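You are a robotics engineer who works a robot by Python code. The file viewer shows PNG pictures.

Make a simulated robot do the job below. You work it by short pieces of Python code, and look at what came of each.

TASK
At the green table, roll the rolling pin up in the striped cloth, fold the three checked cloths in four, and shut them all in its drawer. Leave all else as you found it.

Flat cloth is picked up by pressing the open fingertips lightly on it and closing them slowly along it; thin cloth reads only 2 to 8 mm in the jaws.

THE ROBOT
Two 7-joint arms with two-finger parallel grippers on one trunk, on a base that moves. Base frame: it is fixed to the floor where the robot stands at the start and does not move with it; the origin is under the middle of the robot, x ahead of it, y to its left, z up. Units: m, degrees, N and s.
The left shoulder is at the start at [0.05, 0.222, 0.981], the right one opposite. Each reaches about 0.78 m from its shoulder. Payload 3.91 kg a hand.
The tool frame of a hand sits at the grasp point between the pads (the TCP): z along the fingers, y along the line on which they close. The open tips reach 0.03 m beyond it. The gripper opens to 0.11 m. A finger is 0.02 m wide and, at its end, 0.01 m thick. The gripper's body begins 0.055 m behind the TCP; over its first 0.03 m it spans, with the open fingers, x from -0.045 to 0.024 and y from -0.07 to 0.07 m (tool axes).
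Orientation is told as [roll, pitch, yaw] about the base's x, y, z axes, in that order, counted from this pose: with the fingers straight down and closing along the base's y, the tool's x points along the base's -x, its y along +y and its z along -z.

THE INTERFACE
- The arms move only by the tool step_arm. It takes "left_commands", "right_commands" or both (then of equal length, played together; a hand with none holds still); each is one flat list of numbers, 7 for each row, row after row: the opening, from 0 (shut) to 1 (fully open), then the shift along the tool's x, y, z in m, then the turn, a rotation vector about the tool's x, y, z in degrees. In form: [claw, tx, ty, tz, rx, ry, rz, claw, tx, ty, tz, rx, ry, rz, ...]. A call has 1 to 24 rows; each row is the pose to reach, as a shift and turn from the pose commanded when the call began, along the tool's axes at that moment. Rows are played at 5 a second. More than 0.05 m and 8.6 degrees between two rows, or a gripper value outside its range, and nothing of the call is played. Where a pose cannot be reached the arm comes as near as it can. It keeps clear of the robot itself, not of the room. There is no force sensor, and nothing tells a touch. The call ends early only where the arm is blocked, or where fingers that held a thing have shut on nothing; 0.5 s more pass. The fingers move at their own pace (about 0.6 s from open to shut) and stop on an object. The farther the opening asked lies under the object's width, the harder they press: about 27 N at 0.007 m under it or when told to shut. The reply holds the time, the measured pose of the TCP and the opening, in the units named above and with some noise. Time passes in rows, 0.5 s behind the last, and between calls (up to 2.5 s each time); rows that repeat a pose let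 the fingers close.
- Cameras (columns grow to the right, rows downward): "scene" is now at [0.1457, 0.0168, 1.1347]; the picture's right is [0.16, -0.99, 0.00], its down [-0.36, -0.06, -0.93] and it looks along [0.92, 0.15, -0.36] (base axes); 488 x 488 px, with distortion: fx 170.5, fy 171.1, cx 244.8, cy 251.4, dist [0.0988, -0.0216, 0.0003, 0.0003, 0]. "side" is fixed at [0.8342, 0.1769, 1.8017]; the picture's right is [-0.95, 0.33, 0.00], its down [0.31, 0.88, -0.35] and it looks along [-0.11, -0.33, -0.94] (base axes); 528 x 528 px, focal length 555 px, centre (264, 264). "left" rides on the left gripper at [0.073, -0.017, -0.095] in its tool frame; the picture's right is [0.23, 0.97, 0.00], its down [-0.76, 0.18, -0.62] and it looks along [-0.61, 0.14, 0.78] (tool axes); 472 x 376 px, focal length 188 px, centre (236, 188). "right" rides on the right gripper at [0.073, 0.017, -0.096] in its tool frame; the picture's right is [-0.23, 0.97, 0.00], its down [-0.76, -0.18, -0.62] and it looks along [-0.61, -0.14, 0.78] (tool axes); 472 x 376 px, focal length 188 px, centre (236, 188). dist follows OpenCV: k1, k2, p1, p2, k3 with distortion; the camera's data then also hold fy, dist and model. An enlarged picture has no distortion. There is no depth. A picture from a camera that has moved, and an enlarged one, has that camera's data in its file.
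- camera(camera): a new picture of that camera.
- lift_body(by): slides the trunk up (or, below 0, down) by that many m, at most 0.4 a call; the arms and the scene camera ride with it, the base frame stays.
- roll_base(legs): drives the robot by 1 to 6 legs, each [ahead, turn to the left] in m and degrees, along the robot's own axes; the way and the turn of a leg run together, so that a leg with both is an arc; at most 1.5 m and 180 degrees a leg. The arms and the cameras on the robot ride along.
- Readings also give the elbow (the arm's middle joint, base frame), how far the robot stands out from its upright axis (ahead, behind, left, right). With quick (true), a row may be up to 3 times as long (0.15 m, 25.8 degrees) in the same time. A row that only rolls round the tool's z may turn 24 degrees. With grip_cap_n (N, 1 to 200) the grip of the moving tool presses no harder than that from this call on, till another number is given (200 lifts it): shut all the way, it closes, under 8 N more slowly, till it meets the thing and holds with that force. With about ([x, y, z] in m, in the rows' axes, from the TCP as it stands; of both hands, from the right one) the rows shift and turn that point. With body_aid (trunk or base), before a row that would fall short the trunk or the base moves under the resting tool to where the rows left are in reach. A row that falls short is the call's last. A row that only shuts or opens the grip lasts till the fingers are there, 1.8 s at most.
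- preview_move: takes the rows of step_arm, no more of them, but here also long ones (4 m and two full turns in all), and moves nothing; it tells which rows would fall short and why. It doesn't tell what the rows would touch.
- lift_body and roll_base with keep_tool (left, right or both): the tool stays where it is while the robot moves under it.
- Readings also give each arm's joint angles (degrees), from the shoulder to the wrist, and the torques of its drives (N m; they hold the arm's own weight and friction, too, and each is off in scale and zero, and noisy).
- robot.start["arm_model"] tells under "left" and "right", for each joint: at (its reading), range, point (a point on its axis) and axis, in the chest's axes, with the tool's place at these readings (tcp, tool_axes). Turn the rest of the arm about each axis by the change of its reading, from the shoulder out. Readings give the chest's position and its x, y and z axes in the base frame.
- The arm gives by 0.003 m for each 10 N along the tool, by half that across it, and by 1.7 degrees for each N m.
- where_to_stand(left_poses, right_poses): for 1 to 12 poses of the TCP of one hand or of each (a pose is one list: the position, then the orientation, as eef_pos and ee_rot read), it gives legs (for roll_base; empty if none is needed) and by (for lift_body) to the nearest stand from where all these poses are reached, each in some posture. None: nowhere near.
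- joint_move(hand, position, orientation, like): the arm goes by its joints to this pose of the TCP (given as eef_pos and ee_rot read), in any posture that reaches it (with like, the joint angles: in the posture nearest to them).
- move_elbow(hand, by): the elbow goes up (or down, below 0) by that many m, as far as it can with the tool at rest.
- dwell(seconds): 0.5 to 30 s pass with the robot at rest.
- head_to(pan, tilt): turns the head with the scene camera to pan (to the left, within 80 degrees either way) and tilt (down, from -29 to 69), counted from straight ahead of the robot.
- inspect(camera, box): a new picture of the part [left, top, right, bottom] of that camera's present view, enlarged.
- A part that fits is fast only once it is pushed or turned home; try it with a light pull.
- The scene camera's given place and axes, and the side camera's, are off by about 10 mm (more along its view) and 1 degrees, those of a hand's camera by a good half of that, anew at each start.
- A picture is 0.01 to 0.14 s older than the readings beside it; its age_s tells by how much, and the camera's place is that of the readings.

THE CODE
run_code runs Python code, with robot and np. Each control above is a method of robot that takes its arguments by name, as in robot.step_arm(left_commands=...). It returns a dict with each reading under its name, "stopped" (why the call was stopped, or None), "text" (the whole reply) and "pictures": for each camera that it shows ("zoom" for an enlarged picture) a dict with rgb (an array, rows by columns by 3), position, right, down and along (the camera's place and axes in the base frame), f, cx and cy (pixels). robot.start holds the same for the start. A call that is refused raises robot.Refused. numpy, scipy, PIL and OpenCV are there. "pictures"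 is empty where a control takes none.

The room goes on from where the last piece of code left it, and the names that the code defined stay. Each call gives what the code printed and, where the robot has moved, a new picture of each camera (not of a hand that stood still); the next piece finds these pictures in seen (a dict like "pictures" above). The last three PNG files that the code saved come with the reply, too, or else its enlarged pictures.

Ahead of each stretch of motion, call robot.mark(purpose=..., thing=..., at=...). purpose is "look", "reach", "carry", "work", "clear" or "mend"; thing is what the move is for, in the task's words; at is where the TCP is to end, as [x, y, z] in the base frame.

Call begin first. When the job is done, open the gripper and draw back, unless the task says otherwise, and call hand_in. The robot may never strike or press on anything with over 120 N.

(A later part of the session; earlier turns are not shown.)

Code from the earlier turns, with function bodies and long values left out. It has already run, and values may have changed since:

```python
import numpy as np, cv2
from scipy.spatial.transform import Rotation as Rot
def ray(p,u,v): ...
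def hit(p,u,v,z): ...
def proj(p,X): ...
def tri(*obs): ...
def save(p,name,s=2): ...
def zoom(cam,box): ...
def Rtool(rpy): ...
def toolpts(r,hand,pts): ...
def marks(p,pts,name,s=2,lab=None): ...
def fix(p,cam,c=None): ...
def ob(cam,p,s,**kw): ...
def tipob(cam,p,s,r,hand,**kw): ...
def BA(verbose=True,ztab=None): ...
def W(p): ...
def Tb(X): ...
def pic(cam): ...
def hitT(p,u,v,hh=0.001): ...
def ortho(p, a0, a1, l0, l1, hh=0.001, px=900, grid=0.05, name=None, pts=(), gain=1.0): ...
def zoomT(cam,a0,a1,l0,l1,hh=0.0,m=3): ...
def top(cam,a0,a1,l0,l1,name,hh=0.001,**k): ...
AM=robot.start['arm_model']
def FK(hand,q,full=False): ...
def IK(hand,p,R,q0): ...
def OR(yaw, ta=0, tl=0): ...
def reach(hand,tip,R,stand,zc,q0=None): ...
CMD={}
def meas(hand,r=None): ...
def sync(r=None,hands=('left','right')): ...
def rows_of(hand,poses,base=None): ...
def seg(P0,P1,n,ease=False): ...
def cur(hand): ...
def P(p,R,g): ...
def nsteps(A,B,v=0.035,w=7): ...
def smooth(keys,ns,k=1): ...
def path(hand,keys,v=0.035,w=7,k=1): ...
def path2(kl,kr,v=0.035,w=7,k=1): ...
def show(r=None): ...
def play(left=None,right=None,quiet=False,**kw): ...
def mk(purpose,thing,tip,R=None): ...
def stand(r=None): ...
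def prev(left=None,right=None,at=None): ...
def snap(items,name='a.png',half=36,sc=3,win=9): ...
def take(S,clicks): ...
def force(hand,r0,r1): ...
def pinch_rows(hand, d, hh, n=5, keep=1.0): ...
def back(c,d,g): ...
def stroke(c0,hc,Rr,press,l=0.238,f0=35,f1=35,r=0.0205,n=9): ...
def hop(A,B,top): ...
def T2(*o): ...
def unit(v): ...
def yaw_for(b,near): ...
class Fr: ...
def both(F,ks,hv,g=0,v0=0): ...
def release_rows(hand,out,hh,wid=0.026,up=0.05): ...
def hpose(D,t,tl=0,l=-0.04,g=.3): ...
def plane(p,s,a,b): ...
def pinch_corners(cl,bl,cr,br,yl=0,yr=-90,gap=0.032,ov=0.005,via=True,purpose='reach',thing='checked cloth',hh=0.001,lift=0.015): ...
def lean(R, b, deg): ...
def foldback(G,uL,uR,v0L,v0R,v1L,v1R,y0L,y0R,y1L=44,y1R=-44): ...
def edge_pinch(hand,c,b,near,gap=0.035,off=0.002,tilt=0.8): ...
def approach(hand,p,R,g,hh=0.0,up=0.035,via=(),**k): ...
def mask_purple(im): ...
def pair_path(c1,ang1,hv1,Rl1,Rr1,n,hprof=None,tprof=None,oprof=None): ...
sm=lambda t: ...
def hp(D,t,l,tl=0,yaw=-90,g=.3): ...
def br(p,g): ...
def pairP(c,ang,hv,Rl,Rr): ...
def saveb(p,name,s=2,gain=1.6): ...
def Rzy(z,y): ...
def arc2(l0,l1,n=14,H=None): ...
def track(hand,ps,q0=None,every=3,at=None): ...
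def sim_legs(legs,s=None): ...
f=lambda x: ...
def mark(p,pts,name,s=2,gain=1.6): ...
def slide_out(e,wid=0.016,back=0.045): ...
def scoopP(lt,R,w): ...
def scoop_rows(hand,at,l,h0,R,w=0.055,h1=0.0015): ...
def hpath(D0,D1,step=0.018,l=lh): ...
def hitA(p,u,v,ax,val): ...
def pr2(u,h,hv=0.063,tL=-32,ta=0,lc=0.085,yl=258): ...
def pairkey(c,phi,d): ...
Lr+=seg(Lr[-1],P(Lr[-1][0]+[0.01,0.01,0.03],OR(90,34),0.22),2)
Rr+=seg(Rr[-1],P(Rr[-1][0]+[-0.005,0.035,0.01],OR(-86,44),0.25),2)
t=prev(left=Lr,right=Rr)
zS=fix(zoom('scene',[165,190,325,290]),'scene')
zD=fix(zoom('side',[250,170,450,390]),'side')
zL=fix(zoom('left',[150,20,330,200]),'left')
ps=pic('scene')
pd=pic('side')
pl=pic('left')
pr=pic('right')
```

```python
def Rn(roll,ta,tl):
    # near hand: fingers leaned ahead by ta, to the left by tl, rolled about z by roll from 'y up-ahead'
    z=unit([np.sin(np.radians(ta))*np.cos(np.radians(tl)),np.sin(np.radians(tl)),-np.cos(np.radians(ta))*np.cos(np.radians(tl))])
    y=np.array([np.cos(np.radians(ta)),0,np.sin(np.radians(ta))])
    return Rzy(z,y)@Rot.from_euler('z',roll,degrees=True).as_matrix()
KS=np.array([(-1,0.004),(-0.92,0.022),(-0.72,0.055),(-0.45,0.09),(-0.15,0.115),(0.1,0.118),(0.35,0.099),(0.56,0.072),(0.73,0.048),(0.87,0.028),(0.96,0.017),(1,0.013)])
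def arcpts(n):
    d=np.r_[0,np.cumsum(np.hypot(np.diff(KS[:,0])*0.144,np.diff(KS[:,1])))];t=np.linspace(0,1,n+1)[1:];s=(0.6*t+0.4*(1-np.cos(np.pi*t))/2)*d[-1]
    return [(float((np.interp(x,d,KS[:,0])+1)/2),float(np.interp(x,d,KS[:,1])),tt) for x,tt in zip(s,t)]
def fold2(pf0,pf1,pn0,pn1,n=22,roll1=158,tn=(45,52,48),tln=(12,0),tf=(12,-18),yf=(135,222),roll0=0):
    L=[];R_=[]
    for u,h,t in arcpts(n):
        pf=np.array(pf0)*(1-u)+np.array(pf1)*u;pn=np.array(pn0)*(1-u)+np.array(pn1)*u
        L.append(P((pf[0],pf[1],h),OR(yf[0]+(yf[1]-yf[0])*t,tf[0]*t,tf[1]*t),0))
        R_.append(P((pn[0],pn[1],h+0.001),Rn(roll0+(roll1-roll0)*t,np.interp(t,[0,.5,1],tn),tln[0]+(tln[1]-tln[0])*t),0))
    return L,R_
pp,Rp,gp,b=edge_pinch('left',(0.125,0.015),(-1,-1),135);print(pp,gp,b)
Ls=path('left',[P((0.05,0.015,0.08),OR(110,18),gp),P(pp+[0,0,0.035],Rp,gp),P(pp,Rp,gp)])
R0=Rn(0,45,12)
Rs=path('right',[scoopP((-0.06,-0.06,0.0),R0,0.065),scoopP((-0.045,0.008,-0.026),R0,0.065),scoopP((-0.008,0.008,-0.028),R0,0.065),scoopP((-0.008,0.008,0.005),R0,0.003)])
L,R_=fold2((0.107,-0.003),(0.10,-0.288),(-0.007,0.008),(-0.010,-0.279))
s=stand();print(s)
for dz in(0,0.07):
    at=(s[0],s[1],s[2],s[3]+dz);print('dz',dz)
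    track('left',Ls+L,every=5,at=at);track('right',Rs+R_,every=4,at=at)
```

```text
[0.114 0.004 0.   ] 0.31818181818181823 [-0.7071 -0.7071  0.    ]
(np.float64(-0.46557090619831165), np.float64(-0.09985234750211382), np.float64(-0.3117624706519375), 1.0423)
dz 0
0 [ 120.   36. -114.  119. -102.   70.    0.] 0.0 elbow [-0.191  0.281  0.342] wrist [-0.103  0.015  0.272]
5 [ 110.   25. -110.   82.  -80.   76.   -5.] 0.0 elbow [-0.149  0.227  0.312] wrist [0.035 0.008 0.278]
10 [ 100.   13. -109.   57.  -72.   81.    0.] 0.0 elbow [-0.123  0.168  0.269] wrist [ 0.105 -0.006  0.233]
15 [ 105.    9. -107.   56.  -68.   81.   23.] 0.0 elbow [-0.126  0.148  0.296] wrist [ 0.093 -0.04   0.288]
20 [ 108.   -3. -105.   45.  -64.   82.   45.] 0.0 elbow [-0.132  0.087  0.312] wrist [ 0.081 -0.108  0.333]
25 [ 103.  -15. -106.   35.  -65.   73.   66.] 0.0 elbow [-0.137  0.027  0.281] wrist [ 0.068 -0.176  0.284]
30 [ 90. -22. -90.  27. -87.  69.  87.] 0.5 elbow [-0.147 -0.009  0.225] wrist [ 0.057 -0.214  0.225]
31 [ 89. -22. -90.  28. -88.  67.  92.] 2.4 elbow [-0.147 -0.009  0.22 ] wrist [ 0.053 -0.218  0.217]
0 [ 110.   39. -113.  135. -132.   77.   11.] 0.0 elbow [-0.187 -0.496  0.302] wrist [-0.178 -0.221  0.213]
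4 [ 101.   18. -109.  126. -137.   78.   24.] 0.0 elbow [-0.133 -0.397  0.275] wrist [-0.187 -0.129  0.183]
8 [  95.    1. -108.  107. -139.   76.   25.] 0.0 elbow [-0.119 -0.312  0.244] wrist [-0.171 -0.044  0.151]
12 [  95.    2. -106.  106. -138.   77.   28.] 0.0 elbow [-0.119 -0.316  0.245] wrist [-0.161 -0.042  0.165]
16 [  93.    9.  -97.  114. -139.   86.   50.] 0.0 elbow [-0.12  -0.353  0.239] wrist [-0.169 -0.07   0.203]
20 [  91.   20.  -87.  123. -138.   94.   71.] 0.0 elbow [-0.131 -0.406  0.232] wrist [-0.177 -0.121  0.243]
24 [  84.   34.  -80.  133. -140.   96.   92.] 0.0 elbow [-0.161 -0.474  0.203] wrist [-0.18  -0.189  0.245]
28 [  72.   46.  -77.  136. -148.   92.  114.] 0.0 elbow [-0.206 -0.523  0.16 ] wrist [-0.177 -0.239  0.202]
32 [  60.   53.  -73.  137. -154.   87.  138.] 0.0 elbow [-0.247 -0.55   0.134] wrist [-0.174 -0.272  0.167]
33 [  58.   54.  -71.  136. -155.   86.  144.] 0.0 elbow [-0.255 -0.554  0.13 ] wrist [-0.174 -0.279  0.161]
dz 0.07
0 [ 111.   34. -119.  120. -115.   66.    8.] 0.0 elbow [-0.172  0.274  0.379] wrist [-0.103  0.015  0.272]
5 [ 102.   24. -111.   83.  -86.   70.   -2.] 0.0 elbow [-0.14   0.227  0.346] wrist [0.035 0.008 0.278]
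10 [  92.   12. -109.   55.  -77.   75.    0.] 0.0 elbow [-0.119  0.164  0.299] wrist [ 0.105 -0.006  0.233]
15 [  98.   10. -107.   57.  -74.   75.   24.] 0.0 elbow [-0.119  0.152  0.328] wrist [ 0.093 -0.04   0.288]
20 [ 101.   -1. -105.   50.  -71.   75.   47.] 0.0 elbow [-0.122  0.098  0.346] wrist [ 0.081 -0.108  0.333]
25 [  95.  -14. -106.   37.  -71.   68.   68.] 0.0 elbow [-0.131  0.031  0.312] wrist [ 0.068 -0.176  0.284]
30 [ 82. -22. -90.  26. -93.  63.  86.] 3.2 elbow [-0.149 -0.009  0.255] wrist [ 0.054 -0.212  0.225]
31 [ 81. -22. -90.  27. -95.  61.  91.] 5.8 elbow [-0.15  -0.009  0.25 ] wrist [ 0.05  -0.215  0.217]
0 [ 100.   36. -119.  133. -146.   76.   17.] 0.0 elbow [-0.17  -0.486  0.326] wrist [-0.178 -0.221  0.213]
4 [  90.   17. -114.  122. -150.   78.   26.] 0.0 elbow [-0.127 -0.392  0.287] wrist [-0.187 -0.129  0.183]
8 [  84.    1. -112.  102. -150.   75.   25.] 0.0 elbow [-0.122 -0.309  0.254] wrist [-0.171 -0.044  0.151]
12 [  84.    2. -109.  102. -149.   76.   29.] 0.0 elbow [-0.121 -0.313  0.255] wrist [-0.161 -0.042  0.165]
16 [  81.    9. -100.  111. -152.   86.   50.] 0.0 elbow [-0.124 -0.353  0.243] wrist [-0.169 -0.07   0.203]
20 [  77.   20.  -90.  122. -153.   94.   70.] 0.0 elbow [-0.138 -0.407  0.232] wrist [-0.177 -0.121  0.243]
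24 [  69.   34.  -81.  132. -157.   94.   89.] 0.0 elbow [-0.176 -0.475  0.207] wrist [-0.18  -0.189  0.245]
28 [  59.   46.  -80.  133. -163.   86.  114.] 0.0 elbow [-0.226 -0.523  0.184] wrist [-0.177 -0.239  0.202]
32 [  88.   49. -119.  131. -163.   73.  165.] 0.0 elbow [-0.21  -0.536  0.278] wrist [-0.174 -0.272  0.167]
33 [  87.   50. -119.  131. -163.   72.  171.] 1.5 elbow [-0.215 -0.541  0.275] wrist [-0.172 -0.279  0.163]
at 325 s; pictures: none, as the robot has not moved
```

```python
def RnL(roll,ta,tl):
    z=unit([np.sin(np.radians(ta))*np.cos(np.radians(tl)),np.sin(np.radians(tl)),-np.cos(np.radians(ta))*np.cos(np.radians(tl))])
    y=-np.array([np.cos(np.radians(ta)),0,np.sin(np.radians(ta))])
    return Rzy(z,y)@Rot.from_euler('z',-roll,degrees=True).as_matrix()
def fold2m(pf0,pf1,pn0,pn1,n=22,roll1=155,tn=(45,52,48),tln=(-15,0),tf=(8,8),yf=(-135,-222),roll0=0):
    L=[];R_=[]
    for u,h,t in arcpts(n):
        pf=np.array(pf0)*(1-u)+np.array(pf1)*u;pn=np.array(pn0)*(1-u)+np.array(pn1)*u
        R_.append(P((pf[0],pf[1],h),OR(yf[0]+(yf[1]-yf[0])*t,tf[0]*t,tf[1]*t),0))
        L.append(P((pn[0],pn[1],h+0.001),RnL(roll0+(roll1-roll0)*t,np.interp(t,[0,.5,1],tn),tln[0]+(tln[1]-tln[0])*t),0))
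    return L,R_
pp,Rp,gp,b=edge_pinch('right',(0.116,-0.303),(-1,1),-135);print(pp,gp,b)
Rs=path('right',[P((0.05,-0.27,0.08),OR(-110,18),gp),P(pp+[0,0,0.035],Rp,gp),P(pp,Rp,gp)])
R0=RnL(0,45,-15)
Ls=path('left',[scoopP((-0.06,-0.2,0.0),R0,0.065),scoopP((-0.045,-0.278,-0.026),R0,0.065),scoopP((-0.008,-0.278,-0.028),R0,0.065),scoopP((-0.008,-0.278,0.005),R0,0.003)])
L,R_=fold2m((0.10,-0.285),(0.108,0.0),(-0.007,-0.278),(-0.010,0.008))
track('left',Ls+L,every=5);track('right',Rs+R_,every=4)
zs=zoomT('scene',-0.04,0.14,-0.33,-0.2);saveb(zs,'zs.png',1,1.5)
zr=fix(zoom('right',[170,100,320,200]),'right');saveb(zr,'zr.png',1,1.5)
zd=zoomT('side',-0.04,0.14,-0.33,-0.2);saveb(zd,'zd.png',1,1.6)
print(zs['rgb'].shape,zr['rgb'].shape,zd['rgb'].shape)
```

```text
[ 0.105 -0.292  0.   ] 0.31818181818181823 [-0.7071  0.7071  0.    ]
0 [ 119.   33. -114.  126. -112.   69.    8.] 0.0 elbow [-0.181  0.266  0.343] wrist [-0.14  -0.005  0.252]
5 [ 107.    7. -111.  117. -131.   71.   29.] 0.0 elbow [-0.127  0.139  0.304] wrist [-0.18  -0.12   0.187]
10 [  98.  -11. -112.   91. -133.   66.   25.] 0.0 elbow [-0.129  0.043  0.259] wrist [-0.154 -0.221  0.146]
15 [  99.   -7. -105.   98. -133.   75.   43.] 0.0 elbow [-0.124  0.066  0.265] wrist [-0.164 -0.207  0.181]
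20 [  99.    5.  -95.  110. -134.   88.   71.] 0.0 elbow [-0.119  0.125  0.267] wrist [-0.174 -0.157  0.234]
25 [  92.   21.  -88.  124. -138.   96.   99.] 0.0 elbow [-0.129  0.208  0.237] wrist [-0.179 -0.077  0.245]
30 [  78.   33.  -86.  131. -149.   96.  128.] 0.0 elbow [-0.159  0.267  0.172] wrist [-0.177 -0.02   0.192]
34 [  67.   40.  -82.  132. -156.   95.  150.] 0.0 elbow [-0.189  0.295  0.134] wrist [-0.174  0.008  0.161]
0 [ 113.   45. -113.  132. -123.   74.    4.] 0.0 elbow [-0.208 -0.519  0.307] wrist [-0.151 -0.246  0.234]
4 [ 112.   42. -107.  107.  -96.   74.   -8.] 0.0 elbow [-0.198 -0.507  0.307] wrist [-0.046 -0.263  0.28 ]
8 [ 105.   32. -106.   79.  -81.   81.  -10.] 0.0 elbow [-0.164 -0.466  0.289] wrist [ 0.057 -0.281  0.271]
12 [  99.   26. -106.   64.  -77.   82.   -5.] 0.0 elbow [-0.143 -0.435  0.264] wrist [ 0.099 -0.281  0.233]
16 [ 104.   22. -105.   64.  -74.   85.   14.] 0.0 elbow [-0.141 -0.417  0.286] wrist [ 0.094 -0.249  0.277]
20 [ 107.   14. -103.   58.  -71.   87.   33.] 0.0 elbow [-0.135 -0.375  0.308] wrist [ 0.09  -0.196  0.323]
24 [ 107.    2. -103.   49.  -69.   86.   51.] 0.0 elbow [-0.13  -0.315  0.307] wrist [ 0.087 -0.126  0.326]
28 [ 102.   -7. -105.   42.  -70.   79.   69.] 0.0 elbow [-0.128 -0.27   0.28 ] wrist [ 0.083 -0.074  0.277]
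32 [  97.  -14. -107.   34.  -71.   74.   84.] 0.0 elbow [-0.134 -0.232  0.253] wrist [ 0.079 -0.038  0.236]
33 [  96.  -16. -107.   32.  -71.   74.   88.] 0.0 elbow [-0.136 -0.224  0.247] wrist [ 0.077 -0.03   0.229]
(488, 488, 3) (376, 472, 3) (528, 528, 3)
at 325 s; pictures: zs.png, zr.png, zd.png
```

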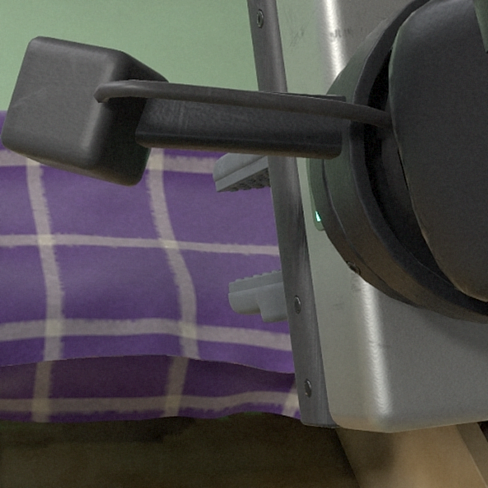

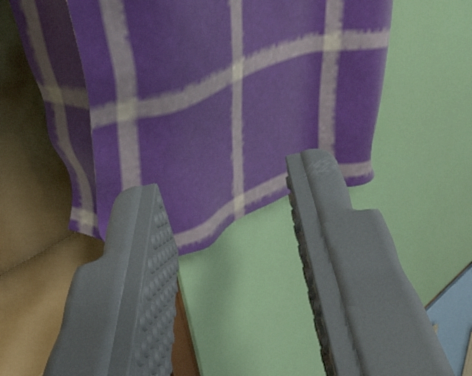

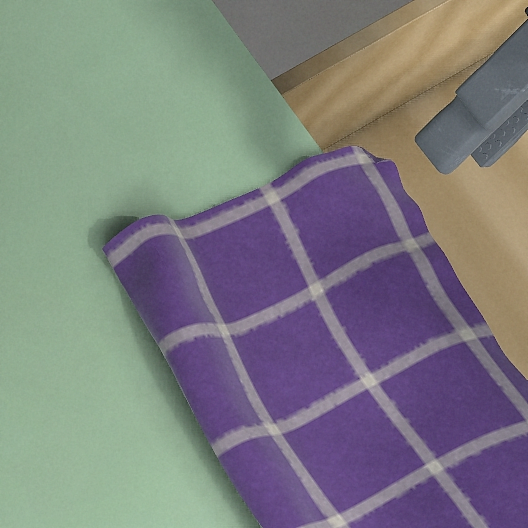

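```python
print('lower near corner',T2((zr,1,72,232),(zd,1,395,163)))
print('far corner',T2((zr,1,372,180),(zd,1,104,250)))
print('mid stripe x',T2((zr,1,239,207),(zd,1,271,196)))
print('x2',T2((zr,1,237,70),(zd,1,317,289)))
print('x near',T2((zr,1,124,110),(zd,1,410,243)))
print('x far',T2((zr,1,330,42),(zd,1,225,330)))
print('top hem at stripe',T2((zr,1,92,117),(zd,1,433,240)))
zl=fix(zoom('left',[170,60,320,160]),'left');saveb(zl,'zl.png',1,1.2)
zd2=zoomT('side',-0.04,0.14,-0.08,0.04);saveb(zd2,'zd.png',1,1.5)
```

```text
lower near corner (array([-0.029 , -0.2758, -0.0132]), [0.0029, 0.0029])
far corner (array([ 0.11  , -0.3066,  0.0108]), [0.0042, 0.0042])
mid stripe x (array([ 0.0326, -0.2885,  0.0038]), [0.0002, 0.0002])
x2 (array([ 0.0404, -0.2398,  0.0038]), [0.0002, 0.0002])
x near (array([-0.0071, -0.2366,  0.0028]), [0.0005, 0.0005])
x far (array([ 0.0865, -0.2436,  0.0078]), [0.0, 0.0])
top hem at stripe (array([-0.0175, -0.234 ,  0.001 ]), [0.0005, 0.0005])
at 325 s; pictures: zl.png, zd.png
```

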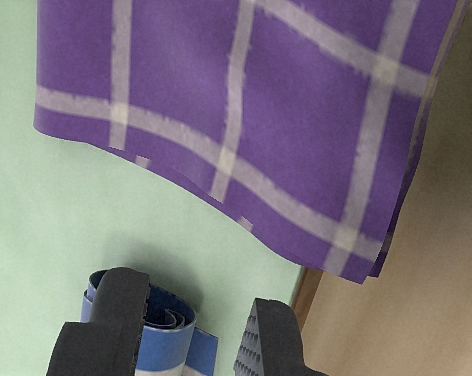

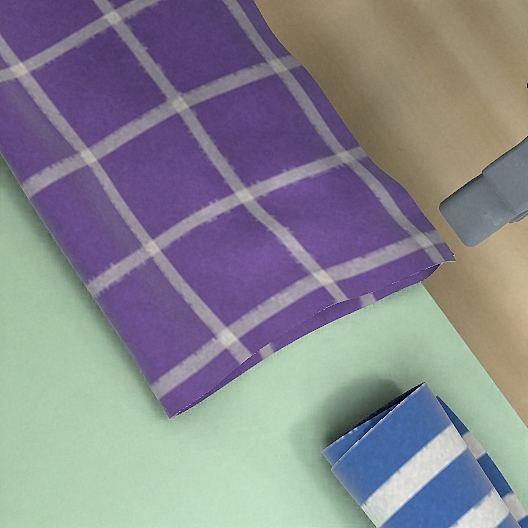

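```python
pp,Rp,gp,b=edge_pinch('right',(0.113,-0.304),(-1,1),-135,gap=0.036)
R0=RnL(0,45,-14)
e=scoopP((-0.036,-0.274,-0.033),R0,0.07)
L,R_=path2([P((-0.03,-0.09,0.05),RnL(0,40,-5),0.4),scoopP((-0.06,-0.22,-0.012),R0,0.07),e],
           [P((0.045,-0.27,0.075),OR(-110,22),gp),P(pp+[-0.005,0.002,0.055],OR(-131,4),gp),P(pp+[0,0,0.03],Rp,gp)])
print(len(L));t=prev(L,R_)
mk('reach','purple checked cloth',pp,Rp)
r0=play(L,R_)
pl=pic('left');saveb(pl,'l.png',2,1.3);pr=pic('right')
mark(pr,[pp+b*0.018,pp-b*0.018,(0.113,-0.304,0.005)],'r.png',2,1.3)
```

```text
11
every row is in reach
left tip [-0.0117 -0.2742 -0.0079] err mm [-0.4 -0.2  0.3] deg 0.1 w 0.0697 q [  99  -12 -113   93 -133   68   27] tq [11.25, 2.22, 5.12, -0.94, -0.67, 0.06, -0.02]
right tip [ 0.1019 -0.2929  0.0305] err mm [ 0.2 -0.2  0.5] deg 0.2 w 0.0367 q [ 100   26 -105   62  -76   86  -12] tq [16.41, -1.06, 5.0, -1.6, 0.16, 0.14, 0.04]
t 327.4 stopped None chest [0.0709, -0.1858, 1.0427]
at 327 s; pictures: scene, right, left, side, l.png, r.png
```

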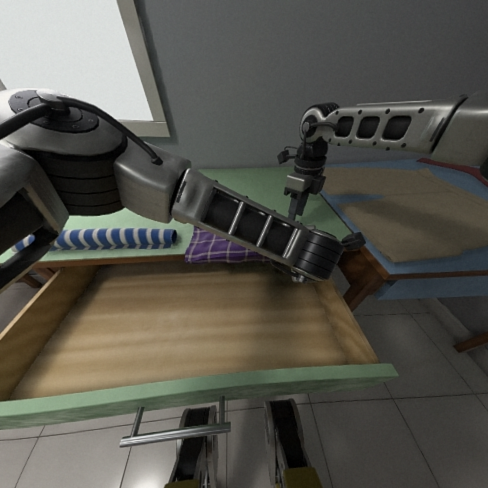

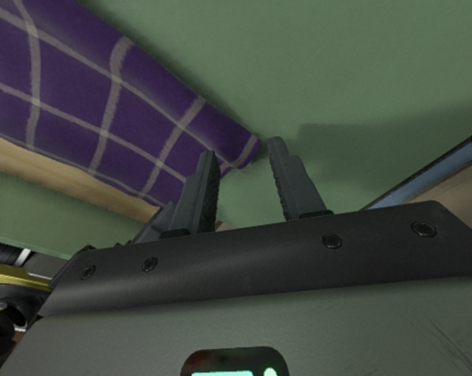

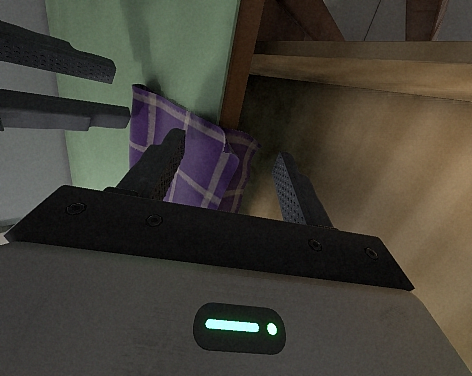

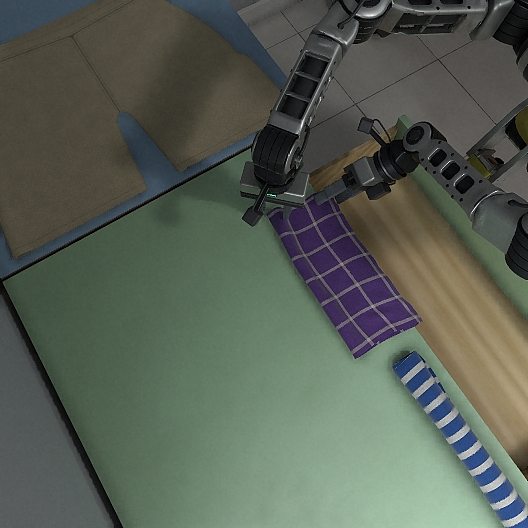

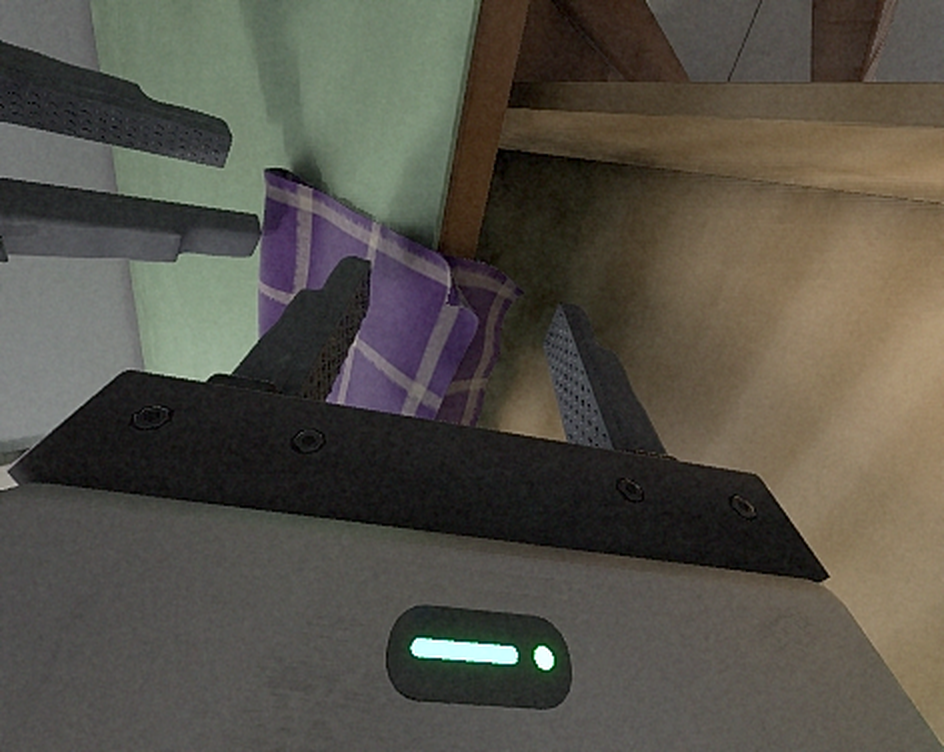

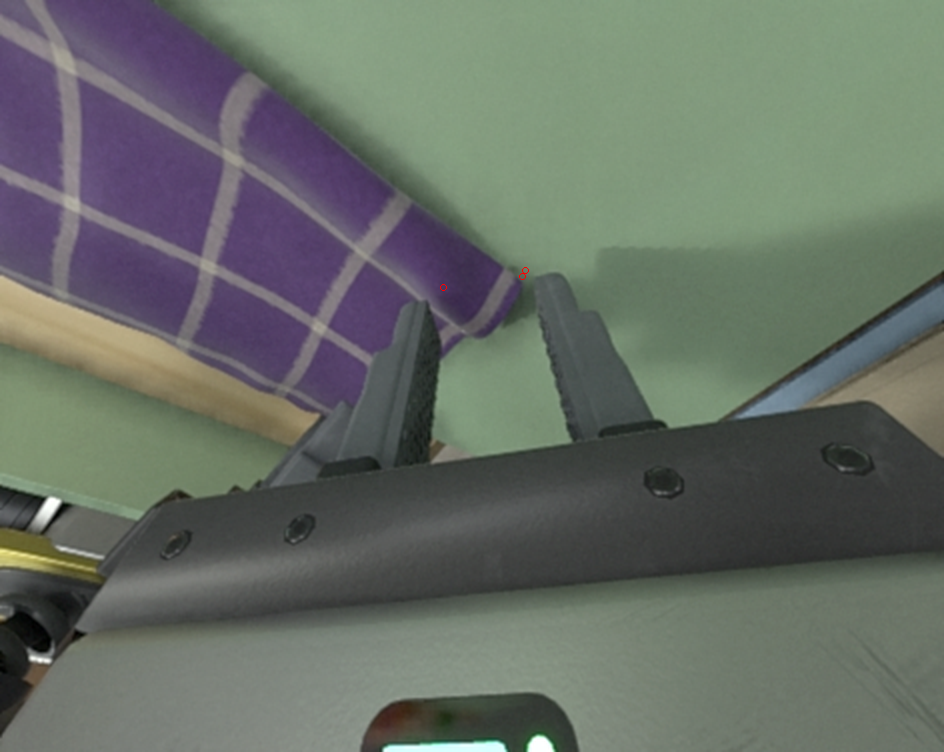

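```python
zl=fix(zoom('left',[190,110,290,190]),'left');saveb(zl,'zl.png',2,1.6)
for u,v in((521,292),(474,316),(449,277),(500,360)):
    print([np.round(hitA(pl,u/2,v/2,0,a),3) for a in(-0.005,-0.015,-0.025)])
print(T2((pl,2,521,292),(zd,1,395,163)),T2((pl,2,521,292),(zr,1,72,232)))
print(T2((pl,2,266,171),(pr,2,512,268)))
```

```text
[array([-0.005, -0.277, -0.057]), array([-0.015, -0.28 , -0.041]), array([-0.025, -0.283, -0.026])]
[array([-0.005, -0.266, -0.025]), array([-0.015, -0.271, -0.013]), array([-0.025, -0.275, -0.   ])]
[array([-0.005, -0.283, -0.005]), array([-0.015, -0.286,  0.005]), array([-0.025, -0.288,  0.016])]
[array([-0.005, -0.24 , -0.055]), array([-0.015, -0.247, -0.039]), array([-0.025, -0.254, -0.024])]
(array([-0.031 , -0.2827, -0.0182]), [0.0024, 0.0024]) (array([-0.0215, -0.2823, -0.0303]), [0.0004, 0.0004])
(array([ 0.1157, -0.2993,  0.0115]), [0.0025, 0.0025])
at 327 s; pictures: zl.png
```

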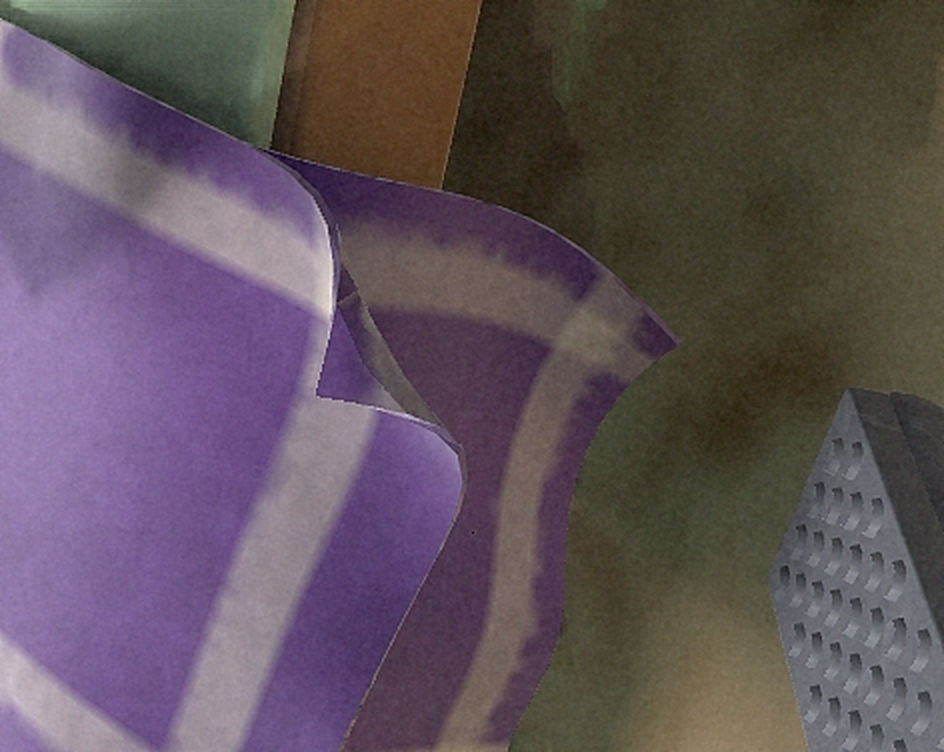

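```python
def scoop2(start,at,l,h0,R,w=0.07,h1=0.005,n0=3):
    o=seg(start,scoopP((at,l,h0),R,w),n0)
    for t,ww in((0.25,w),(0.5,w-0.004),(0.75,w-0.014),(0.92,w-0.027),(1,0.036),(1,0.024),(1,0.0125)):
        o.append(scoopP((at,l,h0+(h1-h0)*t),R,max(ww,0.0125)))
    e=scoopP((at,l,h1),R,0.003)
    return o+[P(e[0],R,0),P(e[0],R,0)]
def pinch2(p,R,g,d,hh=0.0,n=7,keep=0.6):
    w0=g*0.11;o=[]
    for w in list(np.linspace(w0,0.0125,n)[1:]):
        q=p+np.array(d)*keep*(w0-w)/2;q[2]=hh;o.append(P(q,R,w/0.11))
    q=p+np.array(d)*keep*(w0-0.004)/2;q[2]=hh
    return o+[P(q,R,0),P(q,R,0)]
m=scoopP((-0.026,-0.27,-0.043),R0,0.08)
L=[m]+scoop2(m,-0.0075,-0.268,-0.042,R0,w=0.08,n0=2)
R_=seg(cur('right'),P(pp+[0,0,0.0],Rp,gp),4,True);R_+=pinch2(pp,Rp,gp,b)
print(len(L),len(R_))
mk('reach','purple checked cloth',R_[-1][0],Rp)
r1=play(L,R_)
print(force('right',r0,r1),force('left',r0,r1))
zl=fix(zoom('left',[150,70,330,210]),'left');saveb(zl,'zl.png',2,1.6)
zr=fix(zoom('right',[160,80,330,215]),'right');saveb(zr,'zr.png',2,1.6)
```

```text
12 12
left tip [-0.0045 -0.2678  0.0109] err mm [1.9 0.2 4.9] deg 1.0 w 0.0027 q [ 101  -10 -112   94 -132   68   27] tq [7.53, -0.56, 2.81, 0.41, 0.61, -0.36, 0.02]
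right tip [ 0.0952 -0.2859  0.0036] err mm [0.3 0.  3.6] deg 0.4 w 0.0034 q [  99   26 -108   65  -76   81   -9] tq [14.15, -0.29, 3.75, -0.92, 0.09, -0.18, 0.12]
t 329.9 stopped None chest [0.0704, -0.1858, 1.0426]
[0.3144 0.7774 4.2843] [0.7058 3.0397 9.4724]
at 330 s; pictures: scene, right, left, side, zl.png, zr.png
```

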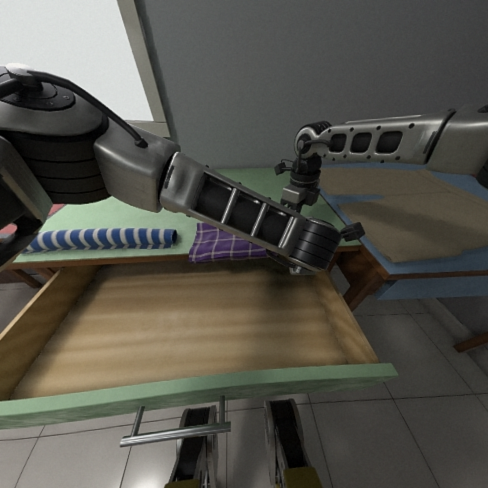

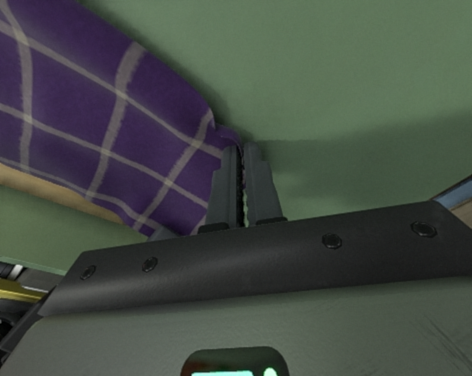

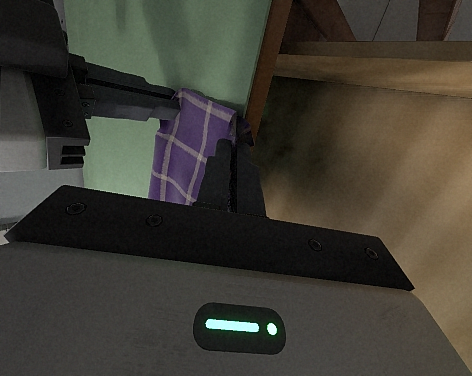

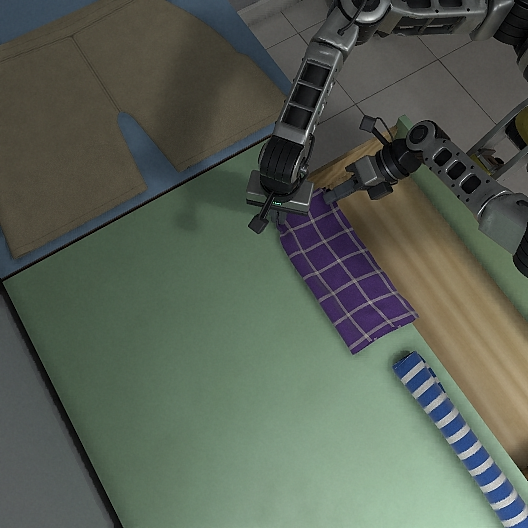

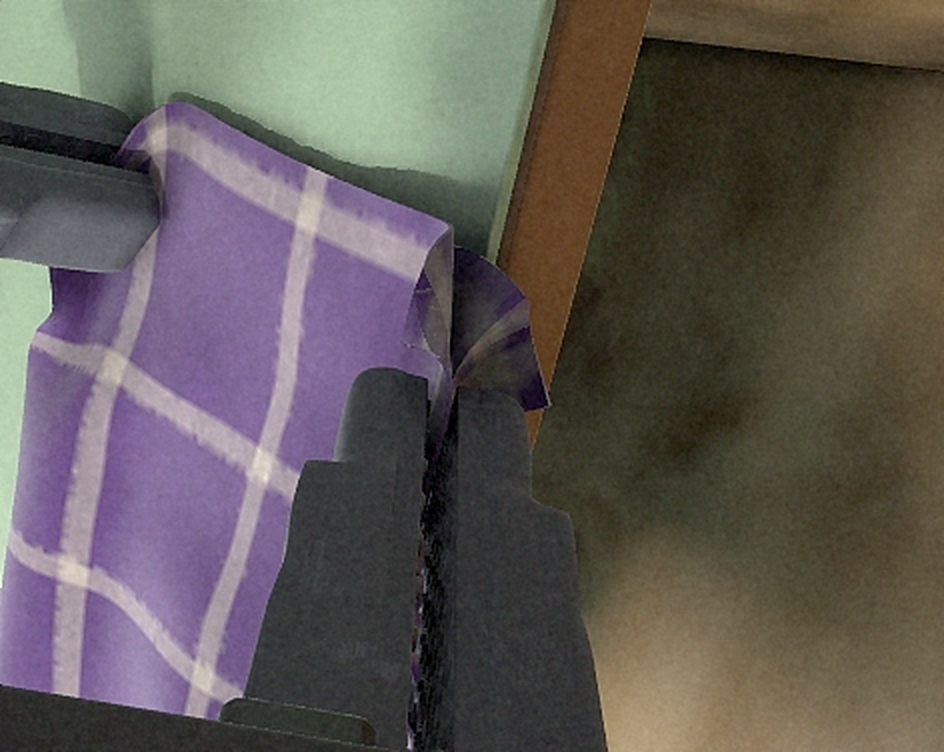

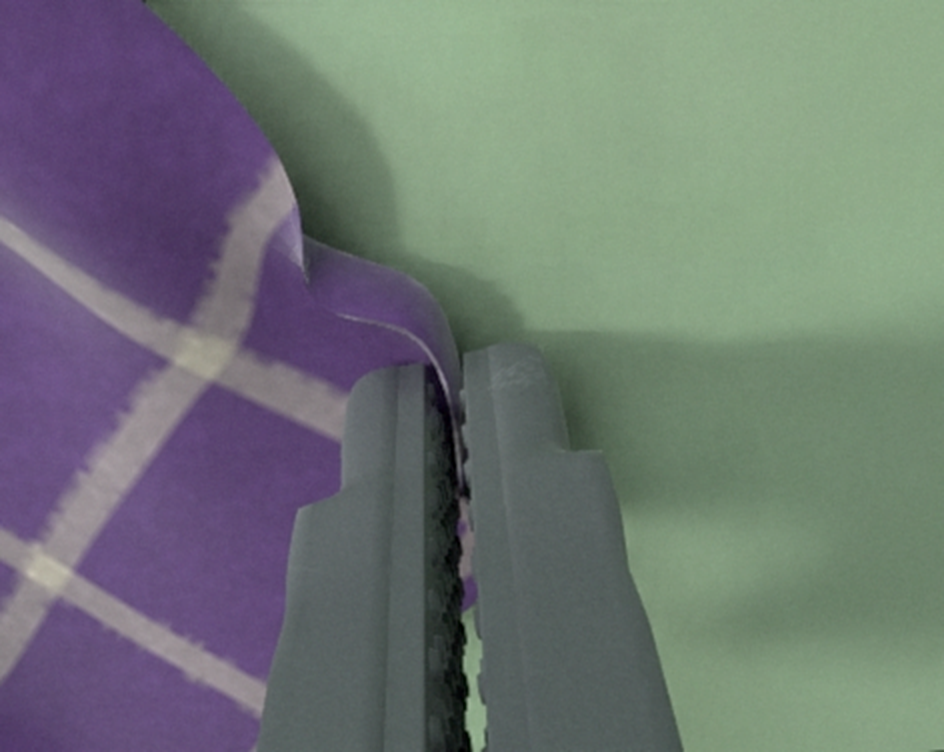

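```python
z=top('side',-0.08,0.18,-0.36,0.08,'t0.png',grid=0.02,gain=1.4)
CMD['left']=(meas('left')[0],CMD['left'][1])
pf0=(0.095,-0.286);pn0=(-0.005,-0.268)
L,R_=fold2m(pf0,(0.102,-0.011),pn0,(-0.006,-0.006),n=23,tln=(-14,0))
CMD['left']=(scoopP((-0.0075,-0.268,0.005),R0,0.003)[0],CMD['left'][1])
for i in range(3): L[i]=P(L[i][0]+[0,0,0.006-0.002*i],L[i][1],0)
FL,FR=L,R_
t=prev(L,R_)
mk('work','purple checked cloth',R_[-1][0],R_[-1][1])
r2=play(L[:11],R_[:11])
zl=fix(zoom('left',[90,20,390,260]),'left');saveb(zl,'zl.png',2,1.6)
zr=fix(zoom('right',[90,20,390,260]),'right');saveb(zr,'zr.png',2,1.6)
```

```text
every row is in reach
left tip [-0.0043 -0.1491  0.1181] err mm [ 1.2 -0.1  1.4] deg 0.6 w 0.0024 q [  99   12  -92  117 -134   92   87] tq [10.19, -1.7, 5.01, 0.16, -0.07, -0.12, -0.03]
right tip [ 0.0967 -0.1607  0.1166] err mm [-1.5  0.4  0.9] deg 0.5 w 0.002 q [ 109   11 -104   57  -69   87   41] tq [16.86, 0.58, 4.48, -3.38, -0.56, -0.81, 0.14]
t 332.7 stopped None chest [0.071, -0.186, 1.042]
at 333 s; pictures: scene, right, left, side, t0.png, zl.png, zr.png
```

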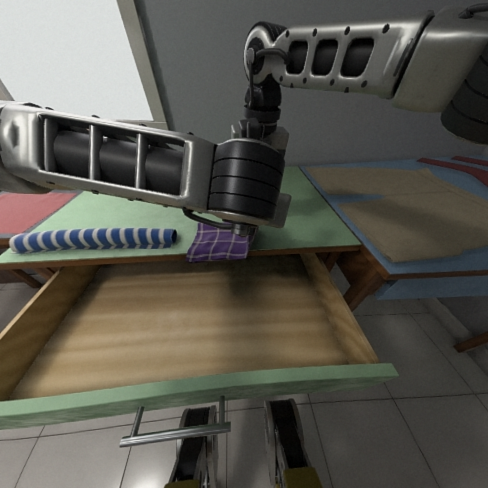

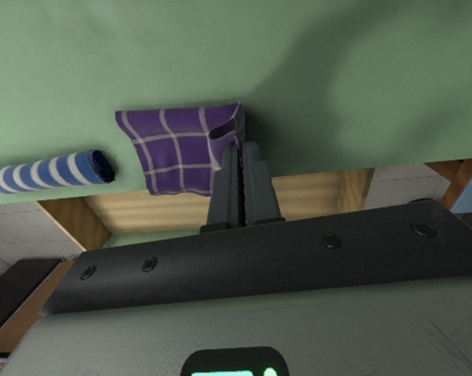

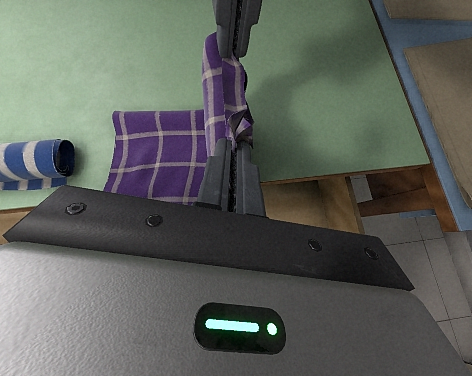

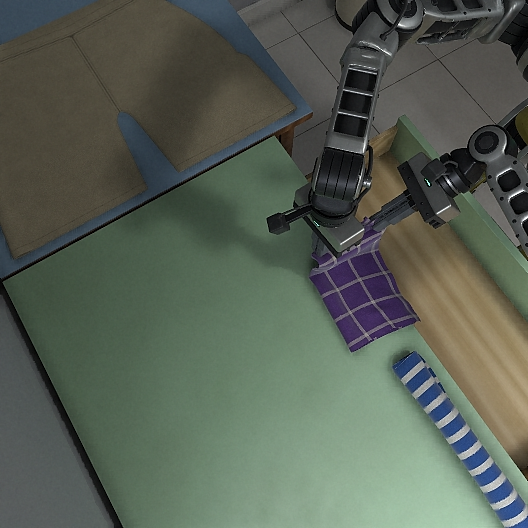

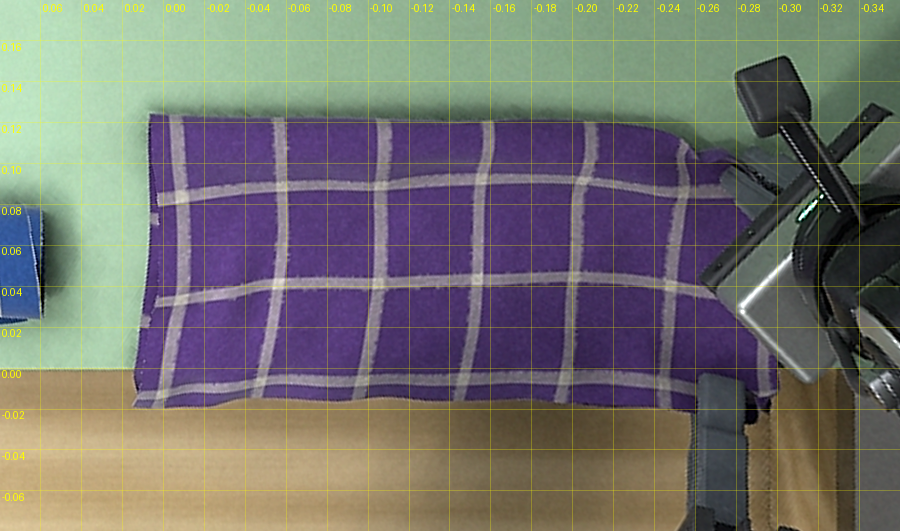

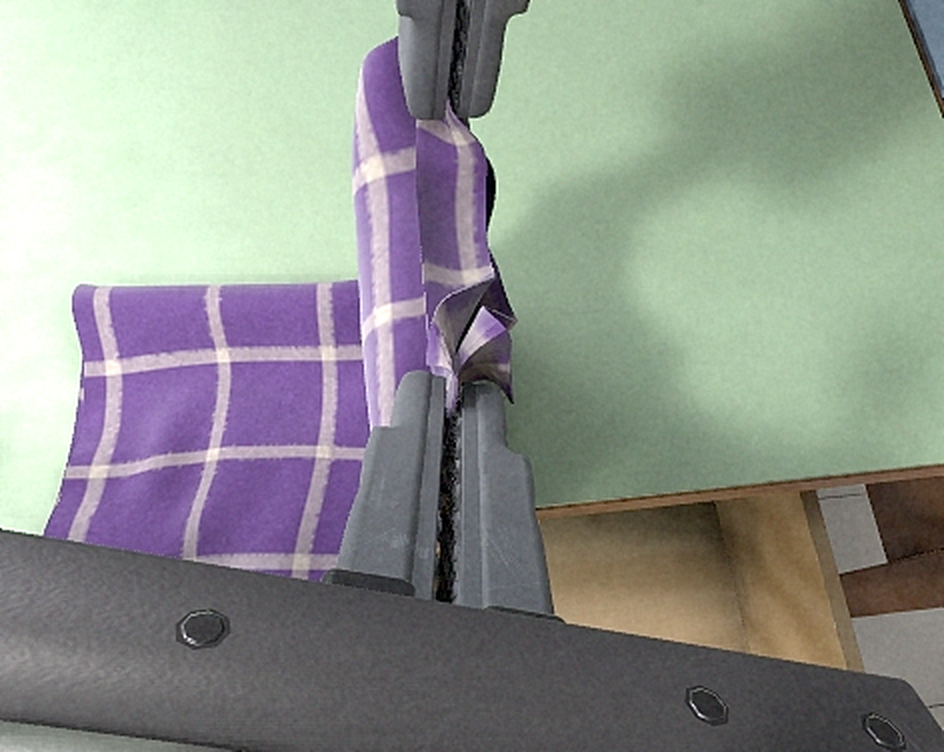

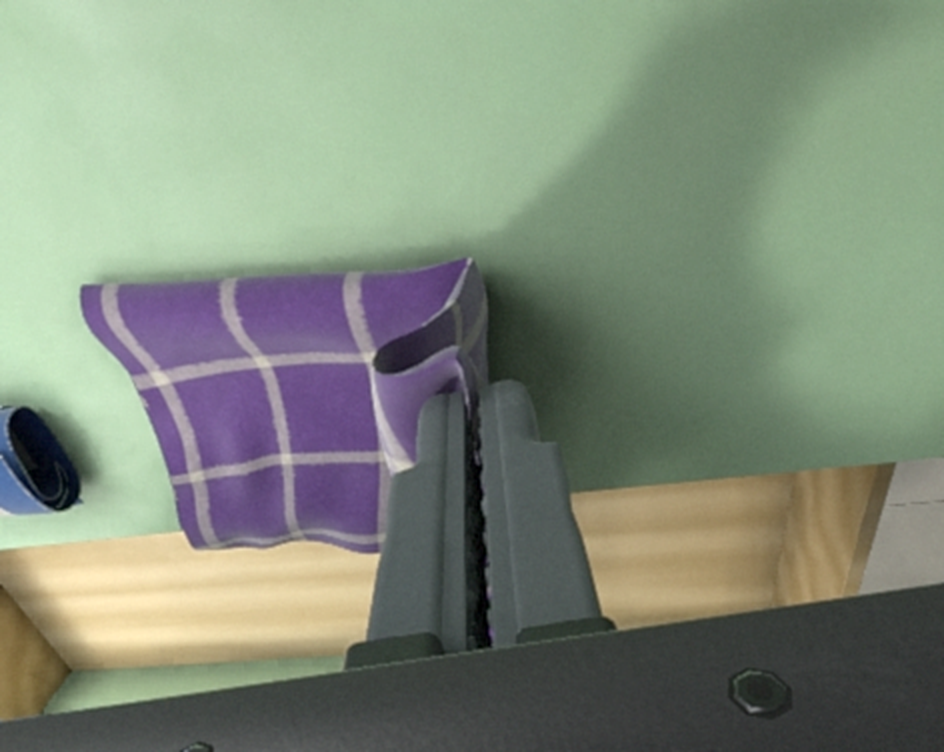

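```python
L=[P(p+np.array([0,-0.005,0])*min(1,(i+1)/6),R,g) for i,(p,R,g) in enumerate(FL[11:])]
R_=[P(p+np.array([0.001,-0.005,0])*min(1,(i+1)/6),R,g) for i,(p,R,g) in enumerate(FR[11:])]
r3=play(L,R_)
zl=fix(zoom('left',[90,20,390,260]),'left');saveb(zl,'zl.png',2,1.6)
zr=fix(zoom('right',[90,20,390,260]),'right');saveb(zr,'zr.png',2,1.6)
z=top('side',-0.08,0.18,-0.22,0.08,'t0.png',grid=0.02,gain=1.4)
```

```text
left tip [-0.0019 -0.0102  0.0157] err mm [4.1 0.8 1.7] deg 0.9 w 0.0024 q [  70   36  -84  129 -156   96  153] tq [7.92, -2.2, 3.08, 3.28, 0.95, -0.07, -0.04]
right tip [ 0.0974 -0.014   0.014 ] err mm [-5.6  2.   1. ] deg 1.3 w 0.002 q [  98  -11 -109   41  -69   72   91] tq [17.99, 3.38, 2.16, -5.33, -1.5, -1.85, 0.21]
t 335.7 stopped None chest [0.0709, -0.186, 1.0418]
at 336 s; pictures: scene, right, left, side, zl.png, zr.png, t0.png
```

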